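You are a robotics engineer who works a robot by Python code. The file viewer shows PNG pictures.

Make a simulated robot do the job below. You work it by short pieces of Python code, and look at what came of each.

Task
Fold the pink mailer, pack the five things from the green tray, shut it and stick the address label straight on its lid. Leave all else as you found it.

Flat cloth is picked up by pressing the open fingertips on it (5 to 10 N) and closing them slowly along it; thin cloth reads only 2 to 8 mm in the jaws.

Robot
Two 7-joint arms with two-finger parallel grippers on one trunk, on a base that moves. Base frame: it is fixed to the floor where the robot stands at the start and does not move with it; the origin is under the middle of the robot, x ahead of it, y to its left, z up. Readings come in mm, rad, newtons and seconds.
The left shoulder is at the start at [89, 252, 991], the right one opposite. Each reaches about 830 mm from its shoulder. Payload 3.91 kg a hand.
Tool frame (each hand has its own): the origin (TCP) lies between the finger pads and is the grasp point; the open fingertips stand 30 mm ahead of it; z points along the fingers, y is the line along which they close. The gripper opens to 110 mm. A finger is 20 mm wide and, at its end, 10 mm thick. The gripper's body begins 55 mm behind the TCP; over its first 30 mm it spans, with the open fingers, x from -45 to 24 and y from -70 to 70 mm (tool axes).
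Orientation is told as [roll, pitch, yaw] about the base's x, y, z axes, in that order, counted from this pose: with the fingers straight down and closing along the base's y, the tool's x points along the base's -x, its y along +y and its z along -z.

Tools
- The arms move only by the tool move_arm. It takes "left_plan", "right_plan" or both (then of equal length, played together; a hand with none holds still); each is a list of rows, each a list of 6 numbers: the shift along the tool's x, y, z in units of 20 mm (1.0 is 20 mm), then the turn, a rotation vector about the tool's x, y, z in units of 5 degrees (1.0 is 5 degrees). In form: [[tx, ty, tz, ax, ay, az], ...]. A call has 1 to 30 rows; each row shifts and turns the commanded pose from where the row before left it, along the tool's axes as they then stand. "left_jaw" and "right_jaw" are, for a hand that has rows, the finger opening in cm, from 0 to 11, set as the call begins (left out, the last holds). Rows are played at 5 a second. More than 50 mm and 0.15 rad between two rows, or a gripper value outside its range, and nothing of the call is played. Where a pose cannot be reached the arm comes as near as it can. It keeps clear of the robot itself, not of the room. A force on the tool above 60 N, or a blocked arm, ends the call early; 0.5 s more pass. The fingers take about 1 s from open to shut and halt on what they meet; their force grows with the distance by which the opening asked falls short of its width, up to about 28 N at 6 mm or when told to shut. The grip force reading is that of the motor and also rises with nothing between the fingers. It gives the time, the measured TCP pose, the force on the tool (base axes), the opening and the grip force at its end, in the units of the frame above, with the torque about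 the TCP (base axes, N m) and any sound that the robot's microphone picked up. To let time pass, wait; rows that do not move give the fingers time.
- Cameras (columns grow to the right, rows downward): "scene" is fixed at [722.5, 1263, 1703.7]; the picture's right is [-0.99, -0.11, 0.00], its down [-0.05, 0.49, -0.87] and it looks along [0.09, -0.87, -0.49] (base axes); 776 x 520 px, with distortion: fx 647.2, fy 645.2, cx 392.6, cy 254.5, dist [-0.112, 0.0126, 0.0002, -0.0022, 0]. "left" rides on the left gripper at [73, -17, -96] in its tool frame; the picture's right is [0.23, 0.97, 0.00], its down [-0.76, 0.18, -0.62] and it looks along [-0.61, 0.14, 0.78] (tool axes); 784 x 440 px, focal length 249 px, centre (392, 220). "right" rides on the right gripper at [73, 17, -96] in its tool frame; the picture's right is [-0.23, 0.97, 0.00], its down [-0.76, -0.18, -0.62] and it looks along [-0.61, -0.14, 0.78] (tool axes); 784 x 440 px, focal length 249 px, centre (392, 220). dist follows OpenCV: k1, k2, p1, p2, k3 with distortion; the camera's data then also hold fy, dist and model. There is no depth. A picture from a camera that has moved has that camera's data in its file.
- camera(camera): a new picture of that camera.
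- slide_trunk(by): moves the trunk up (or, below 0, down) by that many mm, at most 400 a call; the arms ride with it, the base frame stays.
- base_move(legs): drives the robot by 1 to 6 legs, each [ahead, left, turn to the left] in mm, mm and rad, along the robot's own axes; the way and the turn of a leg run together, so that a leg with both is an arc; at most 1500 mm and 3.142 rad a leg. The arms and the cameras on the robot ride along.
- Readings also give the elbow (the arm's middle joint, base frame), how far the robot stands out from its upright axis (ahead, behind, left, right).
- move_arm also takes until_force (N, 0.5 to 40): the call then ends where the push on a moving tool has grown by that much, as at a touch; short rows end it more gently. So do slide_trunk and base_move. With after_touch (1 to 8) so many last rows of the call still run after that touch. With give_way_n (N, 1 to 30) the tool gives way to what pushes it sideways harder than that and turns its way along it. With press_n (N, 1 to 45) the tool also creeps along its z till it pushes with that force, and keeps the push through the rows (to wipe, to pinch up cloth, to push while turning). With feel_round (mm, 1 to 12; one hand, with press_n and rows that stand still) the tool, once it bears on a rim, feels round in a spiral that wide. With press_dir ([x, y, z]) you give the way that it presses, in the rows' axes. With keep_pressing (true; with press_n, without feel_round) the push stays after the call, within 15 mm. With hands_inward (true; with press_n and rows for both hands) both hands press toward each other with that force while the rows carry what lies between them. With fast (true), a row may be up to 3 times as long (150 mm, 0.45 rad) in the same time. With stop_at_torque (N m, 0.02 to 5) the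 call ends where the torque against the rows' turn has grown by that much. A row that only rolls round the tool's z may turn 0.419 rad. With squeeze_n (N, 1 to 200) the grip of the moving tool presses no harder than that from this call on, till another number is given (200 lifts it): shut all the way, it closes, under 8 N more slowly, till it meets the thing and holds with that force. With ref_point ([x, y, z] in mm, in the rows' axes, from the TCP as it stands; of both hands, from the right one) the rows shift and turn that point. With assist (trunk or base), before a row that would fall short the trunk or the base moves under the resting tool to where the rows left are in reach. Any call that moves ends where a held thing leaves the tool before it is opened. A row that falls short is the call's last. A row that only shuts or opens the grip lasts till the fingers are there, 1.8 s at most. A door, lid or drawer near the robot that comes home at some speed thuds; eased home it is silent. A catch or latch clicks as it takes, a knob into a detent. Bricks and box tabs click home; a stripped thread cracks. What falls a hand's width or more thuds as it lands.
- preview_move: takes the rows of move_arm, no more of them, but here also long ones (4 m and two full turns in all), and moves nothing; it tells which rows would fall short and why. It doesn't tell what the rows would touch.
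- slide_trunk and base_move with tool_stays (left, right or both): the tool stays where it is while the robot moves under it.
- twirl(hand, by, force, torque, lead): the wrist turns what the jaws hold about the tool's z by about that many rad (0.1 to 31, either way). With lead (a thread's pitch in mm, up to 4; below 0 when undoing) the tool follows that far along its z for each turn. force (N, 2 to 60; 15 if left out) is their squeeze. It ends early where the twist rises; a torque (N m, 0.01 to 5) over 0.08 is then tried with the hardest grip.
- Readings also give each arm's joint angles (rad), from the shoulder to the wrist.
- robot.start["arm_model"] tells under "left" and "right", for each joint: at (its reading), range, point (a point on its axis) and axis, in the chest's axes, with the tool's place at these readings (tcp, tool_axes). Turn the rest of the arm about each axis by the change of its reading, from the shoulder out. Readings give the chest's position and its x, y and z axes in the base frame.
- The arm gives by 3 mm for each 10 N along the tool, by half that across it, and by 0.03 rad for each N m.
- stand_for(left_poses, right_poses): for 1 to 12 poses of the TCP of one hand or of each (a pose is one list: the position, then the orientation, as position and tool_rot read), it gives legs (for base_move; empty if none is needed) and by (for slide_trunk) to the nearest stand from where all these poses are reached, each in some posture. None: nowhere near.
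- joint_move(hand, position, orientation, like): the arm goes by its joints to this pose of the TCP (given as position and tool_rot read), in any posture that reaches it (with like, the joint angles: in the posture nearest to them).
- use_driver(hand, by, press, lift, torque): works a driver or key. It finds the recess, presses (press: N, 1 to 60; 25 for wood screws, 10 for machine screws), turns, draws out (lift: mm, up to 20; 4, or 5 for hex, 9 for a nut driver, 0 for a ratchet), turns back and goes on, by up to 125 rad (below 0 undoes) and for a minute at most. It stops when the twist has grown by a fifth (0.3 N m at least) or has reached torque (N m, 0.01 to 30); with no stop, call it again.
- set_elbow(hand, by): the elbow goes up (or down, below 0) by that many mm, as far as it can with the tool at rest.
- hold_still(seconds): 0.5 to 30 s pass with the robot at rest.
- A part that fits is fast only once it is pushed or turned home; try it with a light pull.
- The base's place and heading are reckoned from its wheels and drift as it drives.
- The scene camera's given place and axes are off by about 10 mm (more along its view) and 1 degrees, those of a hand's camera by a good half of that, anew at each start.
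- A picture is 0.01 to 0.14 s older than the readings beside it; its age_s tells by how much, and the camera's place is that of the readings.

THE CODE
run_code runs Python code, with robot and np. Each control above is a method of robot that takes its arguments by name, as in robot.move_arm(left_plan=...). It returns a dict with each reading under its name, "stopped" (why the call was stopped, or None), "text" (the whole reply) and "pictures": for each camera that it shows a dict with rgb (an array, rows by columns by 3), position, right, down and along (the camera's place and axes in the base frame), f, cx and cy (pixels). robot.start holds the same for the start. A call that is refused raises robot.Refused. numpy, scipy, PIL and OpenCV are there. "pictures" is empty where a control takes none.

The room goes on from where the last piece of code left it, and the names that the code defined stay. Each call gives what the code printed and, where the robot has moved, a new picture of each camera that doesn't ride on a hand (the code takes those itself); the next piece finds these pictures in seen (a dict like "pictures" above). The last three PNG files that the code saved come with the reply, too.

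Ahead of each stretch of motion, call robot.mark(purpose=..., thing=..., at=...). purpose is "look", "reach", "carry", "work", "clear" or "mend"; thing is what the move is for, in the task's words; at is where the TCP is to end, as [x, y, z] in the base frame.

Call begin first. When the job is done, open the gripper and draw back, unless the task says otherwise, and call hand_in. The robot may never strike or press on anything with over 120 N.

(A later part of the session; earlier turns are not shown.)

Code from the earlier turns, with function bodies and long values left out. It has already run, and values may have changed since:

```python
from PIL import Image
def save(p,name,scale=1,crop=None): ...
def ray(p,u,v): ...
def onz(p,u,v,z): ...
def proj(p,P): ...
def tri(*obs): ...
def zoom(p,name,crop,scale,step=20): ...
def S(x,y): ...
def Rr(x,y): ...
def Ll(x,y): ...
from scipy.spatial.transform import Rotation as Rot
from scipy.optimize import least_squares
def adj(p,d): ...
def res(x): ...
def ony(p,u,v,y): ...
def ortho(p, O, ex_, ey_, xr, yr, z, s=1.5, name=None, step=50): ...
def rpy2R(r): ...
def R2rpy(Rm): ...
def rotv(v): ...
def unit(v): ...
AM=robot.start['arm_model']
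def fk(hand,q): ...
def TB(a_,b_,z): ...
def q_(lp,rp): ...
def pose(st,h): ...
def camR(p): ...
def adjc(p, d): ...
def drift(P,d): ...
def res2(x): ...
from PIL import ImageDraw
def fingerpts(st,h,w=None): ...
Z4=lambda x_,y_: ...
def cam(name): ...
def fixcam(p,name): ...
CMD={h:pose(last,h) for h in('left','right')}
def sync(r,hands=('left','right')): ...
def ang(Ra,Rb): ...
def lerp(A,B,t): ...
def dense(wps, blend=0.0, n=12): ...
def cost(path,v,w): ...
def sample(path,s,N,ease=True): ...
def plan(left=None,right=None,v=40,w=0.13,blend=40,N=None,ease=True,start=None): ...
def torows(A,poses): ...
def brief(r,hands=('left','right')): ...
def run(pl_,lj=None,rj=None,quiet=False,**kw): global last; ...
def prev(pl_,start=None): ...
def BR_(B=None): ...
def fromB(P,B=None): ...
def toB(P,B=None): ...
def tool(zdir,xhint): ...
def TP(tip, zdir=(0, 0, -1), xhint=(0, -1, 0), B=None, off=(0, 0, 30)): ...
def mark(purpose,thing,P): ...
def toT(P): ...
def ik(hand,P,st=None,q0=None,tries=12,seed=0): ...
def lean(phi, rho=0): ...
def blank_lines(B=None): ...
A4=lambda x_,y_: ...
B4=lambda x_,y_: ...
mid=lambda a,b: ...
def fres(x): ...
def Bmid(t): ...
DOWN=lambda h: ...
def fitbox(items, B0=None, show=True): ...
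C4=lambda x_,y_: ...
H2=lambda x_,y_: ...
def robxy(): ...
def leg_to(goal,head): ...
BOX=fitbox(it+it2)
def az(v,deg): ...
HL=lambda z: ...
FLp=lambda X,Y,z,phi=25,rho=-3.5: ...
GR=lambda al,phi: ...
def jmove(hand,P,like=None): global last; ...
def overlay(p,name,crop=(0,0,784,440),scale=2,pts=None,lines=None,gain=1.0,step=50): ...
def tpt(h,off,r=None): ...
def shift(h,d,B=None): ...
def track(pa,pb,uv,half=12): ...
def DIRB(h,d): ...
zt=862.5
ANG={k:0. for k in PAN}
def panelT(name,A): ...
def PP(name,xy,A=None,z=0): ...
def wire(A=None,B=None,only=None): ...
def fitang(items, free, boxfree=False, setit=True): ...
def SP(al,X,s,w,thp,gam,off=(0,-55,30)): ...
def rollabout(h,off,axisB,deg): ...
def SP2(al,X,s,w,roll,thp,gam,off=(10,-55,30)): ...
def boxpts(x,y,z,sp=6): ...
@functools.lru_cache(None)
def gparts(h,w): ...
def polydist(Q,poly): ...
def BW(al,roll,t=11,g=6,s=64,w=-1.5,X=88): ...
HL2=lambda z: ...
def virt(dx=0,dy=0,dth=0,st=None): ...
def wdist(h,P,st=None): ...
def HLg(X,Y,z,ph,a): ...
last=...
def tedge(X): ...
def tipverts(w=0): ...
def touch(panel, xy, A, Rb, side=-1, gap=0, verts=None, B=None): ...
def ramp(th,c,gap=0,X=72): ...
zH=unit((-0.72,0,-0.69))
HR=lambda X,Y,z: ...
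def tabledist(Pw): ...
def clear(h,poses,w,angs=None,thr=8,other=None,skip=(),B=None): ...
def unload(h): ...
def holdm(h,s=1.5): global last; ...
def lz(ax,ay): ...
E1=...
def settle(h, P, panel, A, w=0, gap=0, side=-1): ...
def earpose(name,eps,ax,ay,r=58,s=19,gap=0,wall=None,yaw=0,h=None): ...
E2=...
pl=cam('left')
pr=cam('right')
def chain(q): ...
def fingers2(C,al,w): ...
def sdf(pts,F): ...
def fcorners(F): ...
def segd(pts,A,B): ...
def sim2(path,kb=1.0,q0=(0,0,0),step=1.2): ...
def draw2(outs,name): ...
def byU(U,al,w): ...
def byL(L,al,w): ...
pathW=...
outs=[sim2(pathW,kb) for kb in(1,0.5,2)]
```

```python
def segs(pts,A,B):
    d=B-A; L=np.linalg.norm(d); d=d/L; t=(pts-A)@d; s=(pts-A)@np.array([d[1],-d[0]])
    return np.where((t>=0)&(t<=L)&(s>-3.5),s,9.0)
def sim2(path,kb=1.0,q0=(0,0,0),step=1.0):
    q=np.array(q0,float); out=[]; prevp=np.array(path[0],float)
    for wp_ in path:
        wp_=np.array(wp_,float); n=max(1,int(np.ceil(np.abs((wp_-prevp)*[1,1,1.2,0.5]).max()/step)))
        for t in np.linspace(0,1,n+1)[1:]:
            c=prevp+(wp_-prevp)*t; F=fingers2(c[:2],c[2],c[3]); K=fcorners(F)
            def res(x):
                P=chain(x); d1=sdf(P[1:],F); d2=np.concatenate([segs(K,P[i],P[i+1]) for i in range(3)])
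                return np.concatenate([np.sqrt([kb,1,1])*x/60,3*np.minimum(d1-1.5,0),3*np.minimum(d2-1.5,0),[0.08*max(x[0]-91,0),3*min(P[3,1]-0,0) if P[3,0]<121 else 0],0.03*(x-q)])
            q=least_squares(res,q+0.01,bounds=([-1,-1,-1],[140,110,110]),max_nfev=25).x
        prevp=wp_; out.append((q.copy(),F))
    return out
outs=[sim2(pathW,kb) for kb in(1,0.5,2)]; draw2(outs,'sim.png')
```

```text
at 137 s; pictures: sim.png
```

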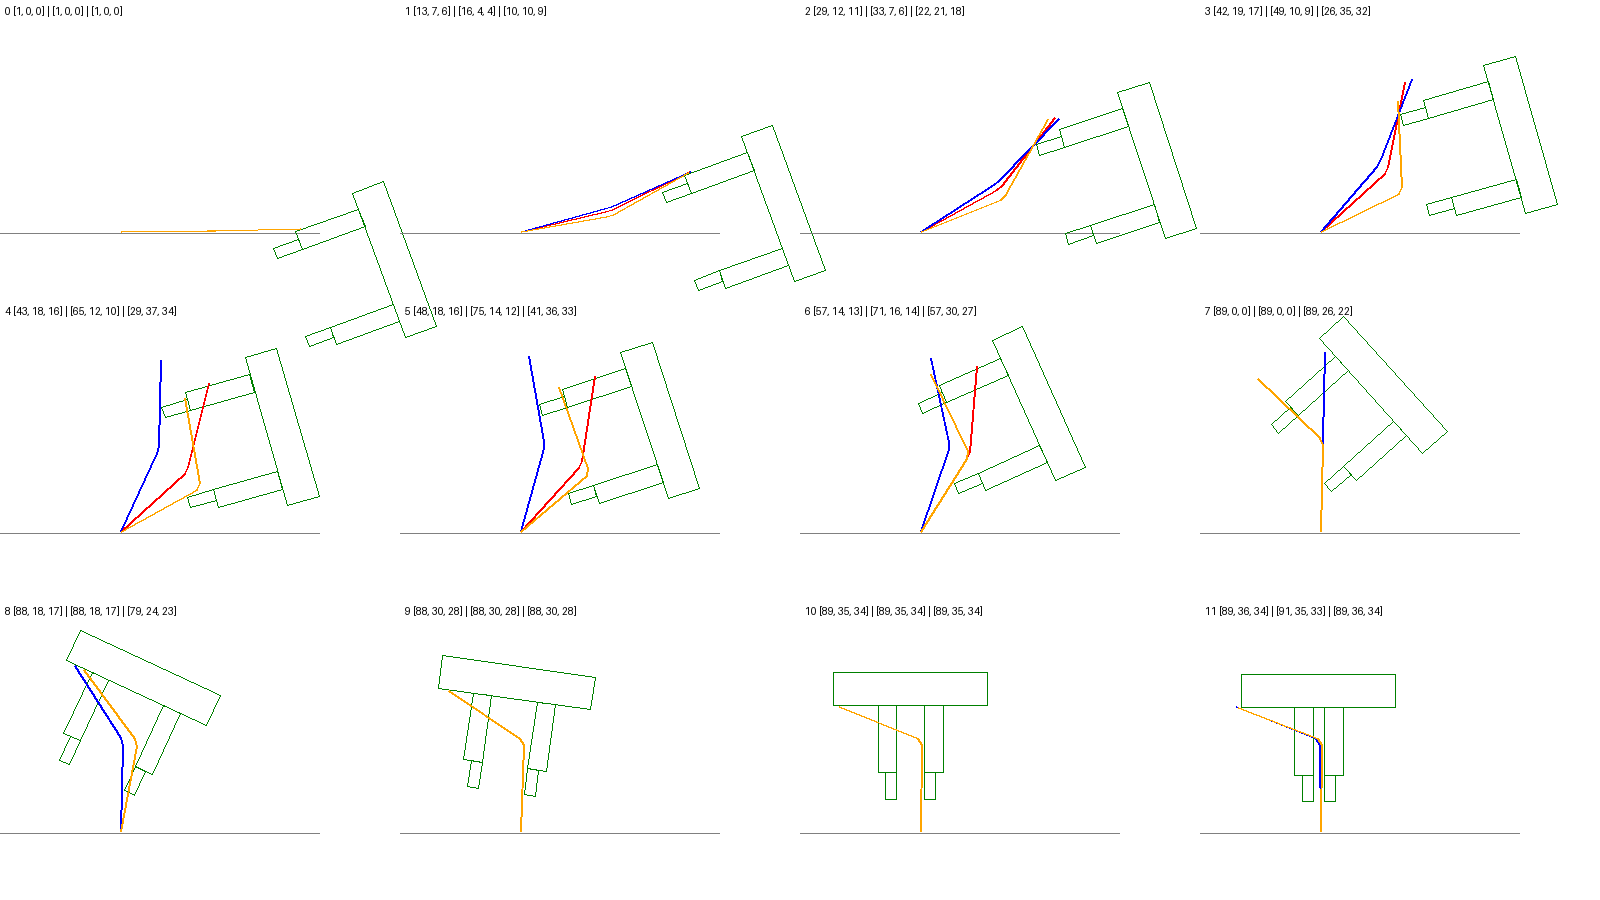

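```python
def sim2(path,kb=1.0,q0=(0,0,0),step=1.0):
    q=np.array(q0,float); out=[]; prevp=np.array(path[0],float)
    for wp_ in path:
        wp_=np.array(wp_,float); n=max(1,int(np.ceil(np.abs((wp_-prevp)*[1,1,1.2,0.5]).max()/step)))
        for t in np.linspace(0,1,n+1)[1:]:
            c=prevp+(wp_-prevp)*t; F=fingers2(c[:2],c[2],c[3]); K=fcorners(F)
            def res(x):
                P=chain(x); d1=sdf(P[1:],F); d2=np.concatenate([segs(K,P[i],P[i+1]) for i in range(3)])
                return np.concatenate([np.sqrt([kb,1,1])*x/60,2*np.minimum(d1-1.5,0),2*np.minimum(d2-1.5,0),[0.08*max(x[0]-91,0),2*min(P[3,1]-0,0) if P[3,0]<121 else 0]])
            for it in range(3):
                q=least_squares(res,q,bounds=(q-0.7,q+0.7),max_nfev=8).x
        prevp=wp_; out.append((q.copy(),F))
    return out
outs=[sim2(pathW,kb) for kb in(1,0.5,2)]; draw2(outs,'sim.png')
```

```text
at 137 s; pictures: sim.png
```

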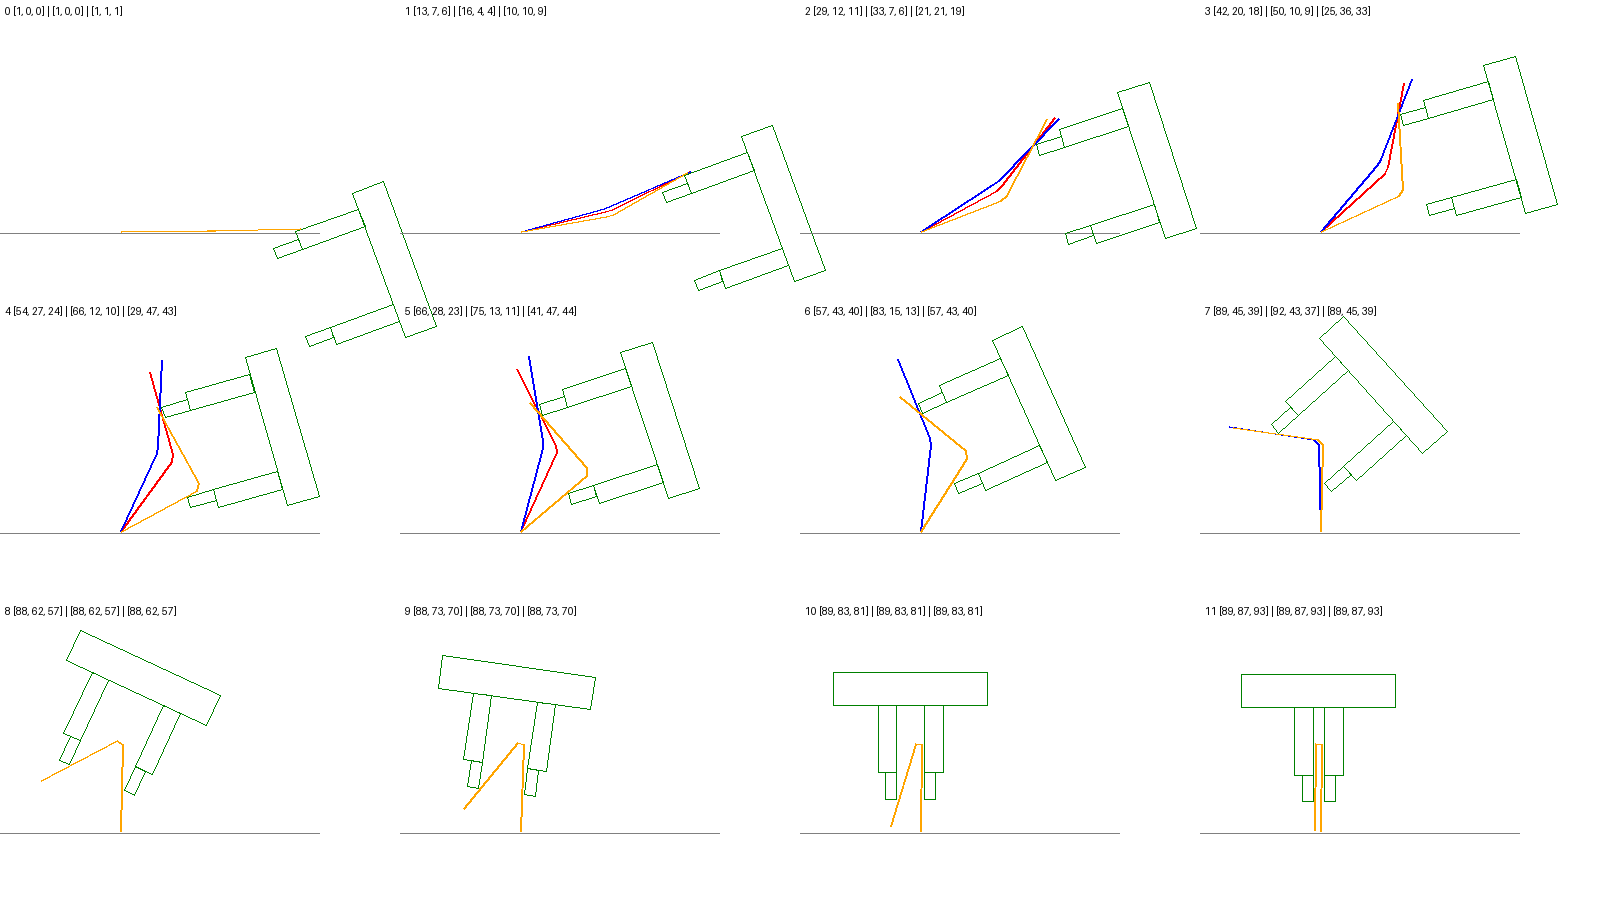

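```python
def WP(c,Y,sx=1,ay=0,yaw=0):
    a=np.radians(c[2]); zz=az((-sx*np.sin(a)*np.cos(np.radians(ay)),np.sin(np.radians(ay)),-np.cos(a)*np.cos(np.radians(ay))),yaw)
    return TP((sx*c[0],Y,c[1]),zz,az((0,-1,0),yaw))
YW=[-52,-52,-52,-52,-48,-44,-40,-30,-22,-16,-14,-14]
wW=[WP(c,y) for c,y in zip(pathW,YW)]
wEbR=[earpose('ebR',e,-ax,ay,wall=w_,yaw=-12) for (e,ax,ay),w_ in zip(E2,[78,80,82,82,82,81,80,79,79,79])]
wEfR=[earpose('efR',e,-ax,ay,wall=w_) for (e,ax,ay),w_ in zip(E1,[75,78,80,80,80,79,78,77,76,75])]
HLv=lambda X,Y,z,ax=0.06,ay=0.05,yw_=0:TP((X,Y,z),lz(ax,ay),az((0,-1,0),yw_),off=(0,10,30))
rg=np.array(AM['left']['range'])
def margins(h,poses,st,q0):
    out=[];q=q0
    for P in poses:
        s=ik(h,P,st,q0=q,tries=1)
        if not s: s=ik(h,P,st,q0=q,tries=6)
        if not s: out.append(None); continue
        q=s[0][0]; out.append(round(float(np.minimum(q-rg[:,0],rg[:,1]-q).min()),2))
    return out
for dx,dy,dth in[(0,0,0),(-100,0,0),(-140,0,0),(-100,-50,0),(-120,-60,-10)]:
    st=virt(dx,dy,dth); print(dx,dy,dth,'L',wdist('left',HLv(-60,0,0),st))
    for nm,ps in(('eb',wEbR),('ef',wEfR),('W',wW)):
        print('  ',nm,[wdist('right',P,st) for P in ps],margins('right',ps,st,last['right_joint angles']))
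```

```text
0 0 0 L 507
   eb [404, 384, 361, 336, 313, 301, 291, 302, 312, 322] [0.54, 0.46, 0.14, 0.12, 0.07, 0.0, 0.0, 0.0, 0.0, 0.0]
   ef [171, 186, 207, 228, 251, 288, 302, 306, 309, 311] [None, None, None, None, None, 0.11, 0.16, 0.17, 0.18, 0.19]
   W [452, 413, 379, 352, 336, 325, 306, 279, 280, 302, 315, 312] [0.4, 0.5, 0.44, 0.34, 0.28, 0.24, 0.17, 0.08, 0.08, 0.16, 0.2, 0.2]
-100 0 0 L 585
   eb [481, 460, 439, 417, 400, 392, 385, 397, 408, 418] [0.87, 0.78, 0.69, 0.6, 0.53, 0.49, 0.46, 0.51, 0.56, 0.6]
   ef [241, 263, 289, 315, 341, 381, 397, 401, 404, 407] [None, 0.02, 0.11, 0.2, 0.3, 0.45, 0.51, 0.49, 0.47, 0.46]
   W [489, 454, 425, 404, 394, 388, 376, 365, 376, 400, 412, 409] [0.22, 0.01, 0.01, 0.01, 0.0, 0.0, 0.0, 0.0, 0.39, 0.46, 0.47, 0.48]
-140 0 0 L 619
   eb [514, 493, 472, 452, 436, 430, 423, 435, 446, 456] [0.89, 0.0, 0.0, 0.0, 0.0, 0.0, 0.03, 0.09, 0.13, 0.16]
   ef [274, 297, 325, 351, 379, 420, 435, 440, 443, 446] [0.06, 0.14, 0.24, 0.34, 0.44, 0.52, 0.48, 0.46, 0.45, 0.43]
   W [508, 475, 448, 430, 422, 418, 408, 401, 415, 439, 451, 448] [0.03, 0.0, 0.0, 0.1, 0.2, 0.23, 0.02, 0.0, None, 0.13, 0.15, 0.16]
-100 -50 0 L 560
   eb [460, 439, 419, 400, 387, 384, 382, 396, 409, 419] [0.78, 0.69, 0.61, 0.53, 0.48, 0.46, 0.45, 0.51, 0.56, 0.57]
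   ef [234, 255, 281, 307, 335, 377, 394, 401, 405, 408] [None, 0.0, 0.09, 0.18, 0.28, 0.43, 0.5, 0.51, 0.5, 0.49]
   W [460, 423, 395, 376, 370, 366, 356, 353, 373, 404, 418, 414] [0.2, 0.0, 0.01, 0.14, 0.0, 0.0, 0.0, 0.18, 0.01, 0.01, 0.0, 0.01]
-120 -60 -10 L 530
   eb [512, 491, 472, 456, 446, 446, 445, 460, 473, 483] [0.72, 0.71, 0.69, 0.65, 0.58, 0.52, 0.5, 0.49, 0.5, 0.52]
   ef [290, 312, 340, 367, 397, 439, 458, 464, 469, 472] [0.12, 0.2, 0.3, 0.4, 0.51, 0.56, 0.53, 0.51, 0.5, 0.49]
   W [487, 454, 430, 415, 414, 413, 406, 412, 437, 469, 483, 479] [0.77, 0.75, 0.65, 0.59, 0.58, 0.58, 0.55, 0.42, 0.29, 0.19, 0.15, 0.15]
at 137 s; pictures: none, as the robot has not moved
```

```python
def ikm(h,P,st,q0):
    Cc=np.array(st['chest axes']).T; cp=np.array(st['chest position']); p=Cc.T@(P[0]-cp); Rt=Cc.T@P[1]; mid=rg.mean(1); half=(rg[:,1]-rg[:,0])/2
    def f(q):
        a_,Rm,_=fk(h,q); m=np.minimum(q-rg[:,0],rg[:,1]-q)
        return np.concatenate([(a_-p),200*Rot.from_matrix(Rm.T@Rt).as_rotvec(),1.5*np.maximum(0.7-m,0),0.3*(q-q0)])
    s=least_squares(f,np.clip(q0,rg[:,0]+1e-2,rg[:,1]-1e-2),bounds=(rg[:,0],rg[:,1]),max_nfev=200)
    return s.x,np.linalg.norm(s.fun[:6])
def margins(h,poses,st,q0):
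    out=[];q=np.array(q0)
    for P in poses:
        q,e=ikm(h,P,st,q); m=np.minimum(q-rg[:,0],rg[:,1]-q)
        out.append('--' if e>1.5 else f"{m.min():.2f}j{m.argmin()+1}")
    return ' '.join(out)
def standB(X,Y,hd):
    g=fromB((X,Y,0))[:2]; p,h=robxy(); d=np.array([[np.cos(h),np.sin(h)],[-np.sin(h),np.cos(h)]])@(g-p); H=BOX['h']+np.radians(hd)
    return virt(d[0],d[1],np.degrees(H-h)),g,H
print(toB([*robxy()[0],zt]),np.degrees(robxy()[1]-BOX['h']))
wWL=[WP(c,0,-1) for c in pathW[2:]]
for X,Y,hd in[(0,-500,0),(20,-510,5),(30,-520,10)]:
    st,g,H=standB(X,Y,hd); print(X,Y,hd,'L hold',wdist('left',HLv(-60,0,0),st),margins('left',[HLv(-60,0,0)],st,last['left_joint angles']),'table',toT(g).round())
    for nm,ps in(('eb',wEbR),('ef',wEfR),('W',wW)):
        d=[wdist('right',P,st) for P in ps]; print('  ',nm,min(d),max(d),margins('right',ps,st,last['right_joint angles']))
    d=[wdist('left',P,st) for P in wWL]; print('   WL',min(d),max(d),margins('left',wWL,st,last['left_joint angles']))
```

```text
[  38.5205 -426.2999    0.    ] 23.32796664625867
0 -500 0 L hold 494 0.69j6 table [-336. -319.]
   eb 451 560 0.69j6 0.70j6 0.70j6 0.70j6 0.69j6 0.69j6 0.69j6 0.69j6 0.70j6 0.71j6
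   ef 308 468 0.18j4 0.27j4 0.37j4 0.47j4 0.57j4 0.68j6 0.69j6 0.69j6 0.70j6 0.70j6
   W 439 559 0.61j6 0.66j6 0.68j5 0.70j5 0.75j5 0.80j4 0.75j4 0.69j4 0.66j6 0.66j6 0.68j6 0.70j6
   WL 467 547 0.00j7 0.07j7 0.13j7 0.18j7 0.28j7 0.55j7 0.66j6 0.66j6 0.68j6 0.70j6
20 -510 5 L hold 518 0.67j2 table [-322. -337.]
   eb 442 546 0.72j6 0.73j6 0.72j6 0.70j6 0.69j6 0.68j6 0.69j6 0.69j6 0.70j6 0.70j6
   ef 297 461 0.14j4 0.23j4 0.33j4 0.43j4 0.53j4 0.68j6 0.69j6 0.69j6 0.69j6 0.70j6
   W 427 544 0.65j6 0.70j6 0.70j5 0.71j5 0.76j4 0.74j4 0.69j4 0.64j4 0.66j6 0.65j6 0.68j6 0.70j6
   WL 496 580 -- 0.00j7 0.05j7 0.10j7 0.20j7 0.45j7 0.66j6 0.67j6 0.68j6 0.70j6
30 -520 10 L hold 545 0.55j2 table [-317. -350.]
   eb 432 535 0.76j6 0.77j6 0.77j6 0.75j6 0.70j6 0.68j6 0.65j4 0.69j6 0.70j6 0.70j6
   ef 287 451 0.11j4 0.19j4 0.29j4 0.39j4 0.49j4 0.65j4 0.68j6 0.69j6 0.69j6 0.70j6
   W 417 535 0.67j6 0.70j5 0.70j5 0.71j5 0.72j4 0.69j4 0.64j4 0.59j4 0.62j4 0.64j6 0.67j6 0.70j6
   WL 527 610 -- -- 0.00j7 0.03j7 0.12j7 0.36j7 0.60j7 0.67j6 0.64j2 0.65j2
at 137 s; pictures: none, as the robot has not moved
```

```python
unload('right')
Lh=HLv(-60,0,14)
wL=[TP((-72,28,17),lz(0.2,0.14),az((0,-1,0),7)),Lh]
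wAR=[TP((205,10,38),lz(-0.95,0.15),az((0,-1,0),-6)),TP((231,93,26),lz(-1.1,0.22),az((0,-1,0),-12)),TP((224,115,23),lz(-1.1,0.22),az((0,-1,0),-12)),earpose('ebR',0,-1.1,0.22,gap=4,wall=78,yaw=-12)]
wR=[TP((92,22,24),zH,(0,-1,0)),wAR[0]]
p=plan(left=wL,right=wR,v=22,w=0.08,blend=12)
clear('left',p['left'],0,other=('right',p['right'],0)); clear('right',p['right'],0); prev(p)
p2=plan(right=wAR[1:],v=30,blend=10,start={'right':wAR[0]}); clear('right',p2['right'],0)
clear('right',wEbR,0,angs=[{'ebR':e[0],'back':w_} for e,w_ in zip(E2,[78,80,82,82,82,81,80,79,79,79])],other=('left',HLv(-60,0,0),0),skip=('ebR',))
clear('right',wEfR,0,angs=[{'efR':e[0],'ebR':87,'front':w_} for e,w_ in zip(E1,[75,78,80,80,80,79,78,77,76,75])],other=('left',HLv(-60,0,0),0),skip=('efR',))
clear('left',[HLv(-60,0,0)],0,thr=15)
st,g,H=standB(0,-495,0); print(leg_to(g,H))
```

```text
left f+/ebL 3.0 [0-1] | n 8
   right f+tip/base 7.4 [0-0]; f-tip/table 3.1 [0-0]; f-tip/base 0.1 [0-0] | n 8
8 rows: every row is in reach
   right f+/ebR 4.1 [6-6]; f-tip/table 7.4 [6-6]; f-/ebR 8.0 [6-6] | n 7
   right f-tip/table 7.5 [1-1]; f-tip/outR 4.6 [1-2]; body/dustR 4.1 [3-4]; body/OTHER-15 1.1 [9-9] | n 10
   right body/OTHER-15 5.9 [9-9] | n 10
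   left f+tip/table 2.5 [0-0]; f+tip/base 0.0 [0-0]; f-tip/table 3.1 [0-0]; f-tip/base 0.1 [0-0]; body/efL 3.8 [0-0]; body/ebL 6.4 [0-0] | n 1
[-59.90661202713886, 51.97249915999095, -0.4071498257726331]
at 137 s; pictures: scene
```

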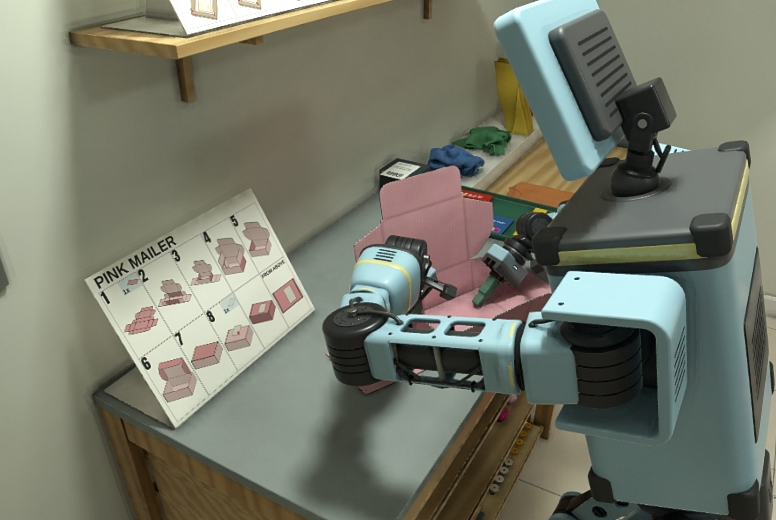

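```python
mark('reach','pink mailer: base, to hold it',Lh)
r=run(p)
pl=cam('left'); overlay(pl,'l0.png',lines=wire())
mark('reach','pink mailer: right ears',wAR[0])
r=robot.base_move(legs=[leg_to(g,H)],tool_stays='both'); last=r; brief(r); print(r['robot x, y, heading'])
sync(r)
pl=cam('left'); overlay(pl,'l.png',lines=wire())
pr=cam('right'); overlay(pr,'r.png',lines=wire())
```

```text
t 140.1 stopped: None
  left tip(box) [-50.9   1.5  13.9] err [-0.8  1.4 -0.7] 0.005 F(box) [-0.4  0.3  0.2] T [ 0.   -0.01 -0.01] w 0.1 19.8
  right tip(box) [205.9  10.2  35.2] err [ 0.8  0.5 -2.6] 0.014 F(box) [-0.5  0.2 -0.3] T [ 0.02 -0.02 -0.01] w 0.0 21.7
  > left joints allow a turn about the tool's z of: [0.873, -5.411]
  > right joints allow a turn about the tool's z of: [2.269, -3.665]
t 141.7 stopped: None
  left tip(box) [-52.2   0.9  14.6] err [-2.1  0.8 -0. ] 0.005 F(box) [-0.4  0.  -0.5] T [0.01 0.02 0.02] w 0.1 19.6
  right tip(box) [206.2   9.5  35.9] err [ 1.1 -0.2 -2. ] 0.012 F(box) [-0.6 -0.2 -0.1] T [ 0.04 -0.01  0.01] w 0.0 21.7
  > cut short: leg 1
[376.0, 443.4, -0.538]
at 142 s; pictures: scene, l0.png, l.png, r.png
```

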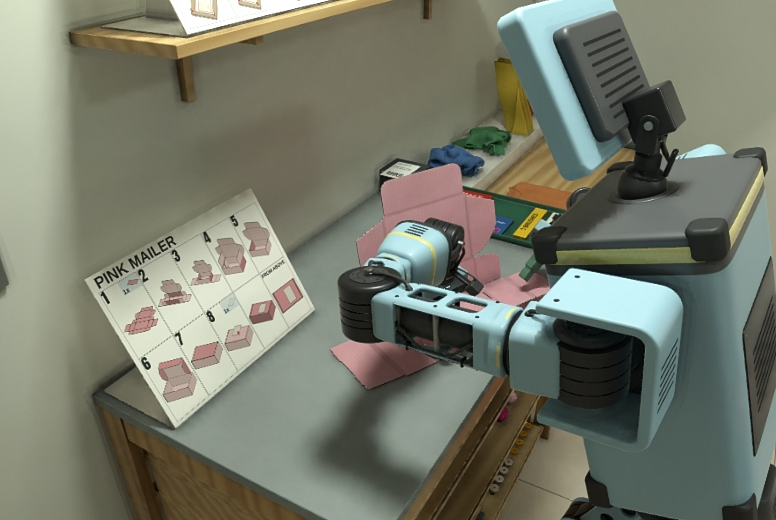

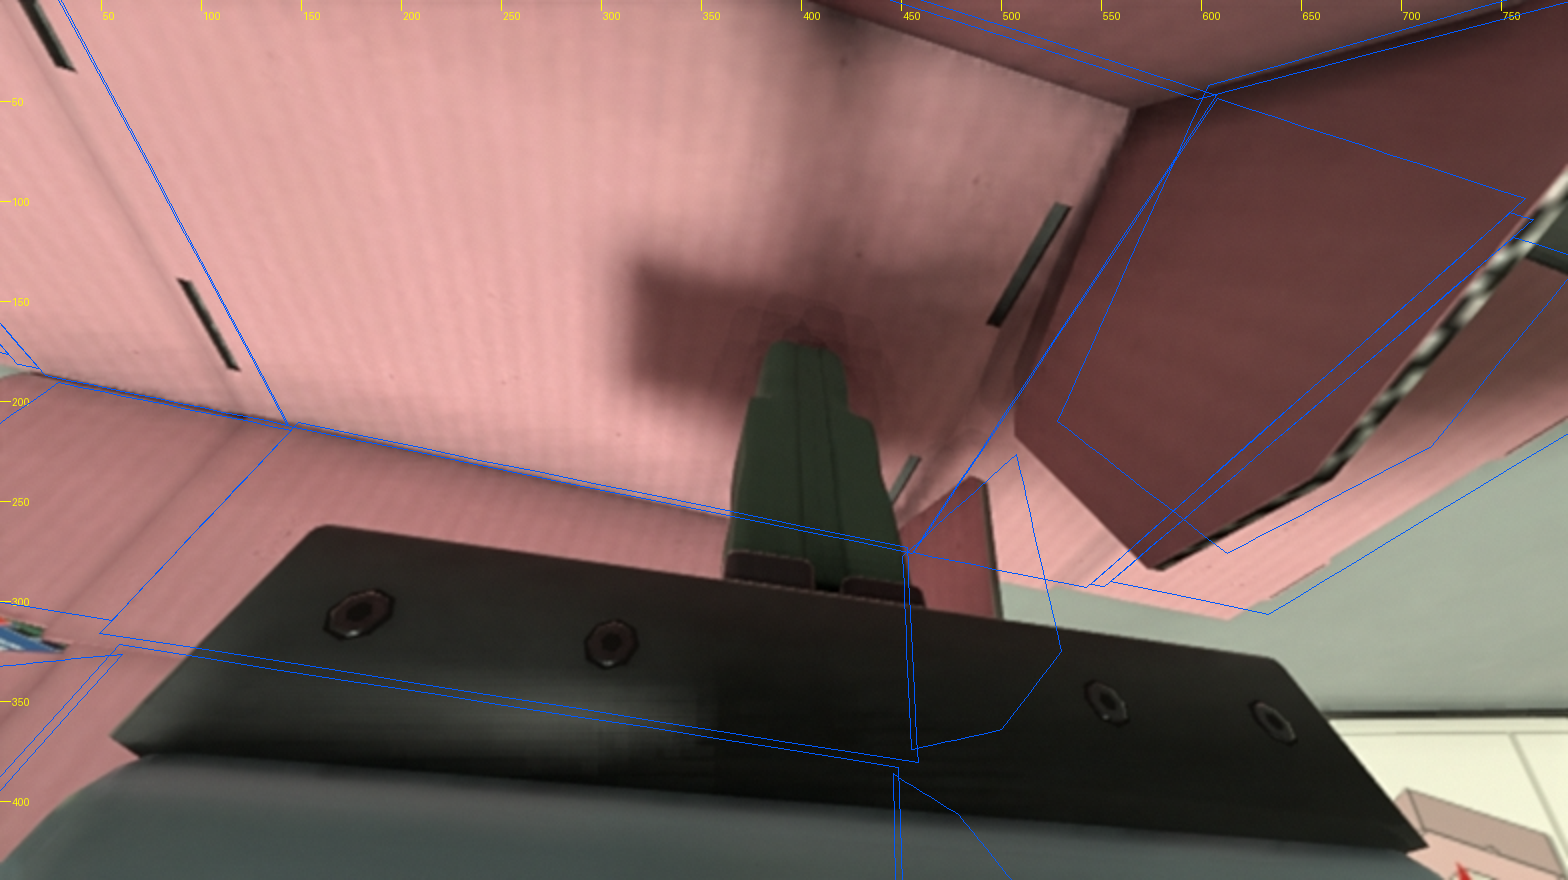

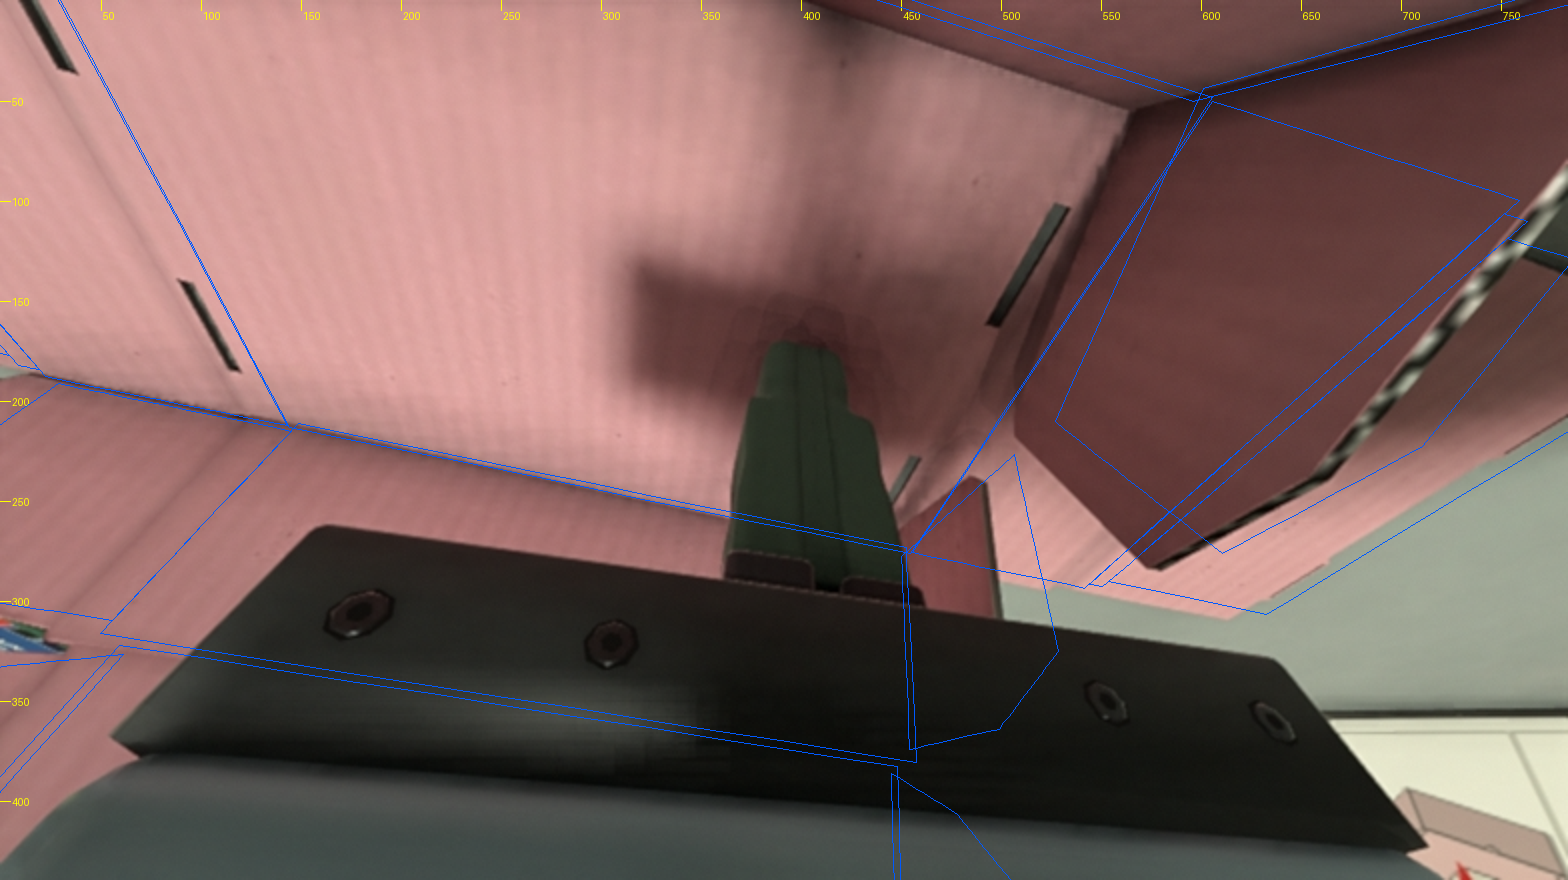

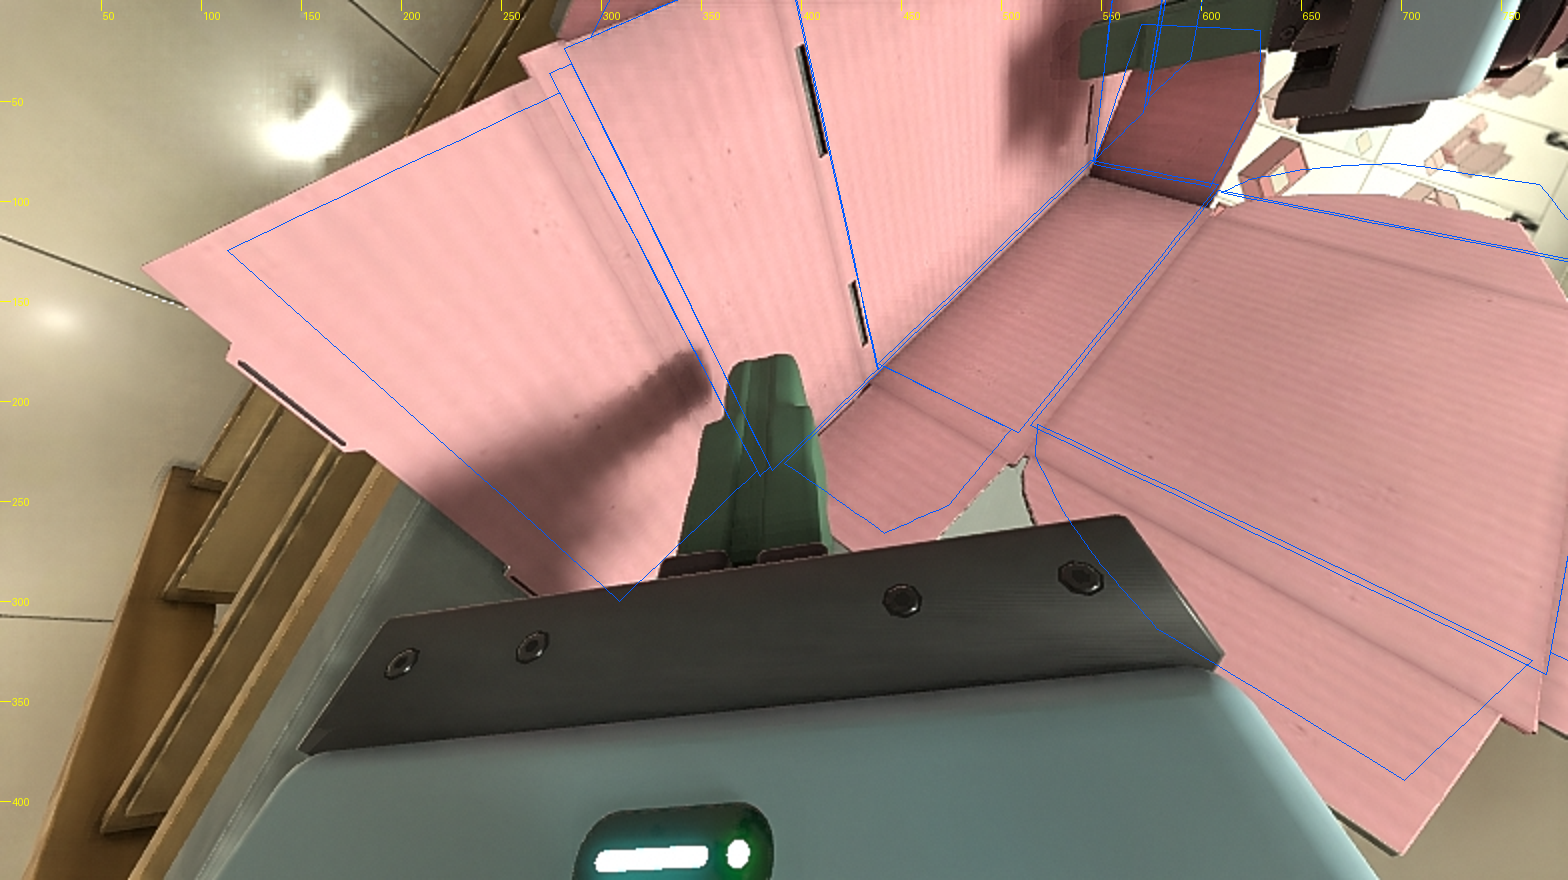

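```python
print(r['text'])
zoom(pl,'l.png',(0,0,784,440),2,50); zoom(pr,'r.png',(0,0,784,440),2,50)
```

```text
time_s: 141.7
left_position: [738.2, 169.5, 907.0]
left_tool_rot: [-0.056, -0.053, -0.852]
left_contact_force: [0.3, 0.2, -0.5]
left_ft_torque: [0.0, -0.02, 0.02]
left_width: 0.1
left_finger_force: 19.6
left_joint angles: [1.785, 0.103, -1.677, 1.545, -1.74, 1.374, -1.998]
left_elbow: [837.3, 473.8, 1138.4]
right_position: [531.2, -20.0, 920.1]
right_tool_rot: [0.761, -0.015, -0.982]
right_contact_force: [0.3, 0.5, -0.1]
right_ft_torque: [-0.04, -0.02, 0.01]
right_width: 0.0
right_finger_force: 21.7
right_joint angles: [-0.295, 1.426, 0.269, 2.19, 1.787, -0.707, 0.728]
right_elbow: [125.9, -81.9, 1141.8]
trunk travel left (down, up): [-449.0, 65.0]
robot x, y, heading: [376.0, 443.4, -0.538]
stands out: [493.0, 280.0, 320.0, 655.0]
chest position: [406.6, 430.0, 1199.3]
chest axes: [[0.805, -0.4757, -0.3545], [0.5087, 0.8609, 0.0001], [0.3052, -0.1804, 0.9351]]
cut short: leg 1
at 142 s; pictures: l.png, r.png
```

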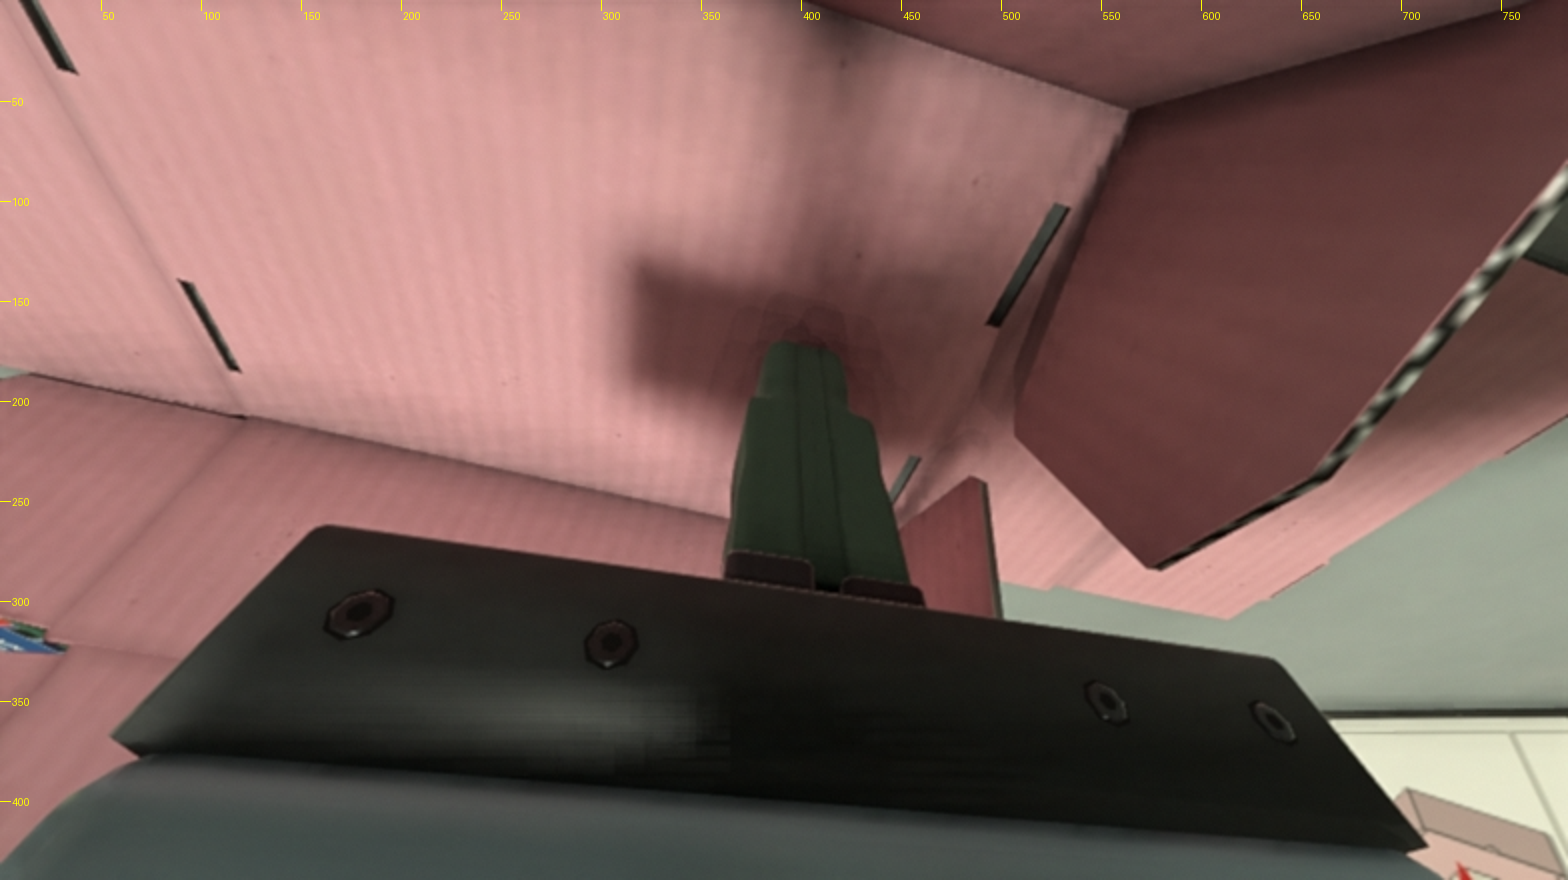

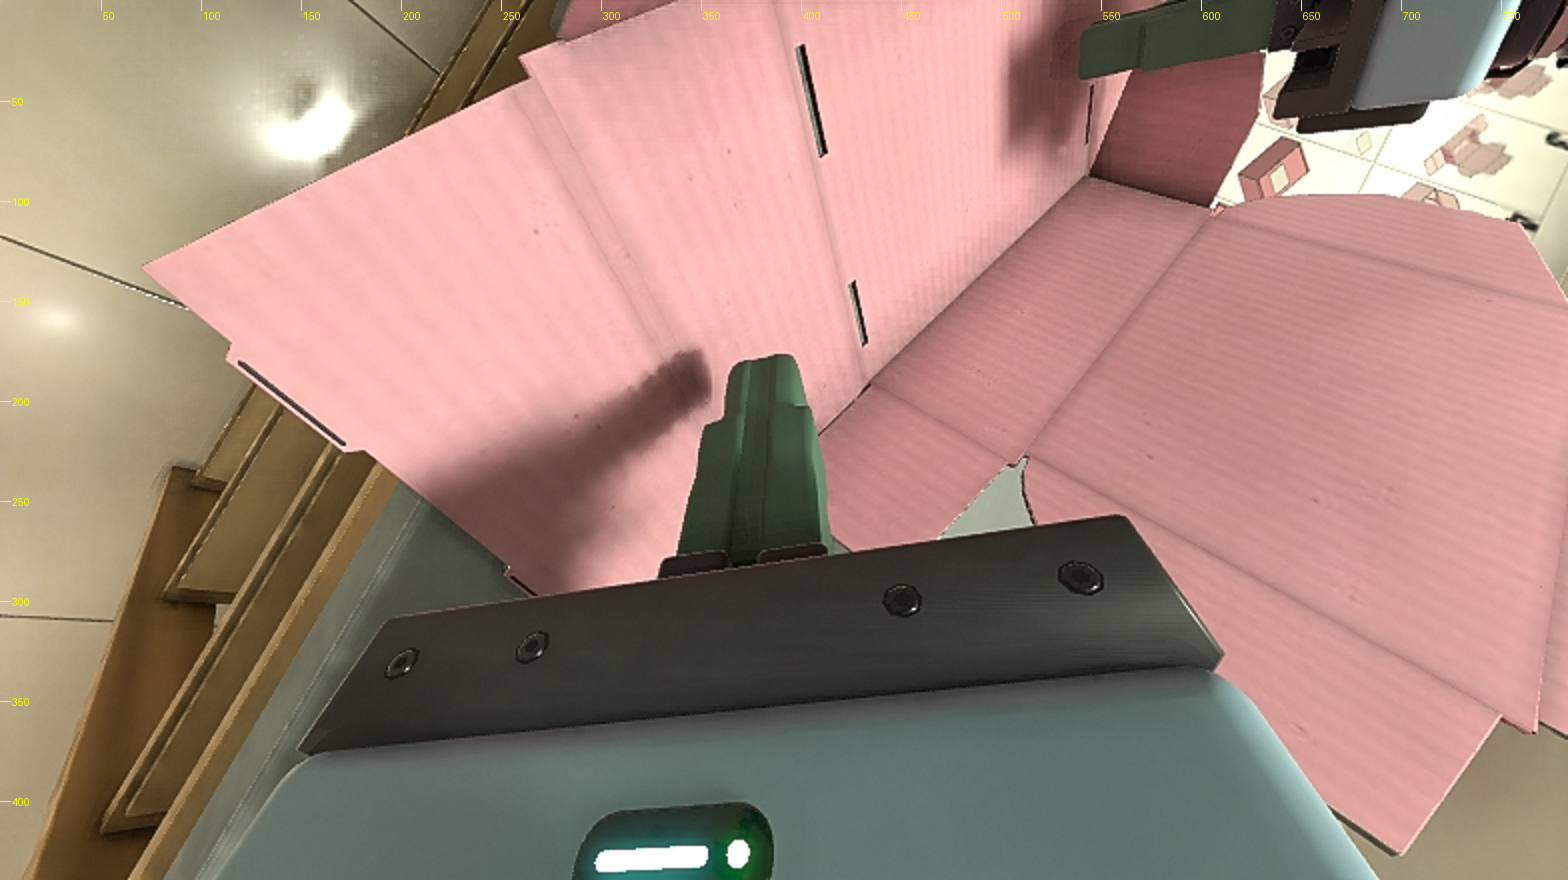

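```python
it=[(pr,'base',(282,-73),H2(141,267)),(pr,'base',(199,-80),H2(519,57)),(pr,'base',(115,-58.5),H2(801,46)),(pr,'base',(115,-26),H2(823,156)),(pr,'base',(115,26),H2(853,282)),(pr,'base',(115,58.5),H2(865,345)),
(pl,'base',(-115,-58.5),H2(1063,206)),(pl,'base',(-115,-26),H2(993,324)),(pl,'base',(-115,26),H2(915,457)),(pl,'base',(115,-26),H2(68,70)),(pl,'base',(115,26),H2(184,280)),(pl,'base',(115,58.5),H2(235,370)),(pl,'base',(-282,73),H2(1227,618)),
(pl,'efL',(-192.5,-84),H2(1015,435)),(pl,'efL',(-192.5,-140),H2(1147,567)),(pl,'efL',(-166.5,-152.5),H2(1316,467)),(pl,'ebL',(-192.5,84),H2(972,476)),(pr,'back',(111,158),H2(1027,457)),(pr,'dustR',(177.5,281),H2(1400,853)),(pr,'lid',(111,311),H2(1535,732))]
fitang(it,['front','back','efL','ebL','dustR','lid'],boxfree=True)
overlay(pl,'l.png',lines=wire()); overlay(pr,'r.png',lines=wire())
print(toT(BOX['c']),[round(tedge(x)) for x in(120,200,250,280,350)])
print(toB([*robxy()[0],zt]),np.degrees(robxy()[1]-BOX['h']))
for k in np.linspace(0,1,5):
    st,g,H=standB(*(np.array([*toB([*robxy()[0],zt])[:2],np.degrees(robxy()[1]-BOX['h'])])*(1-k)+k*np.array([0,-495,0])))
    print(k,[(ikm(h,CMD[h],st,np.array(last[h+'_joint angles']))[0].round(2).tolist(),wdist(h,CMD[h],st)) for h in('left','right')])
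```

```text
{'front': 74.9, 'back': 74.7, 'efL': 83.1, 'ebL': 85.3, 'dustR': 19.7, 'lid': 5.5} res [ -0.1  -1.5   0.9   0.4  -4.4   0.8  -3.3  -0.1  -4.    1.   -3.1   0.2   0.    2.7   0.1   2.6   0.5   1.3  -0.3  -0.4   0.3   1.   -0.4   1.2  -2.9   0.4
   0.1  -3.1   3.1  -2.2  -1.3  -1.3   0.2  -1.   -8.3  -1.1  -0.5 -13.1  -0.2  -6. ]
box moved [12.9  2.8] -1.27
[-110.5942  130.3498] [-86, -46, -21, -7, 28]
[  36.76  -447.056    0.   ] 19.438543278761472
0.0 [([1.81, 0.1, -1.72, 1.55, -1.71, 1.34, -1.99], 500), ([-0.3, 1.42, 0.27, 2.19, 1.79, -0.71, 0.73], 348)]
0.25 [([1.82, 0.17, -1.72, 1.58, -1.71, 1.33, -1.95], 494), ([-0.57, 1.81, 0.39, 2.09, 2.24, -0.45, 0.42], 375)]
0.5 [([1.83, 0.24, -1.73, 1.61, -1.71, 1.32, -1.9], 488), ([-0.8, 1.95, 0.63, 1.97, 2.37, -0.48, 0.31], 404)]
0.75 [([1.84, 0.31, -1.74, 1.64, -1.71, 1.32, -1.86], 482), ([-0.95, 2.07, 0.8, 1.85, 2.44, -0.54, 0.26], 434)]
1.0 [([1.84, 0.39, -1.73, 1.67, -1.72, 1.31, -1.82], 475), ([-1.05, 2.2, 0.94, 1.71, 2.47, -0.63, 0.22], 465)]
at 142 s; pictures: l.png, r.png
```

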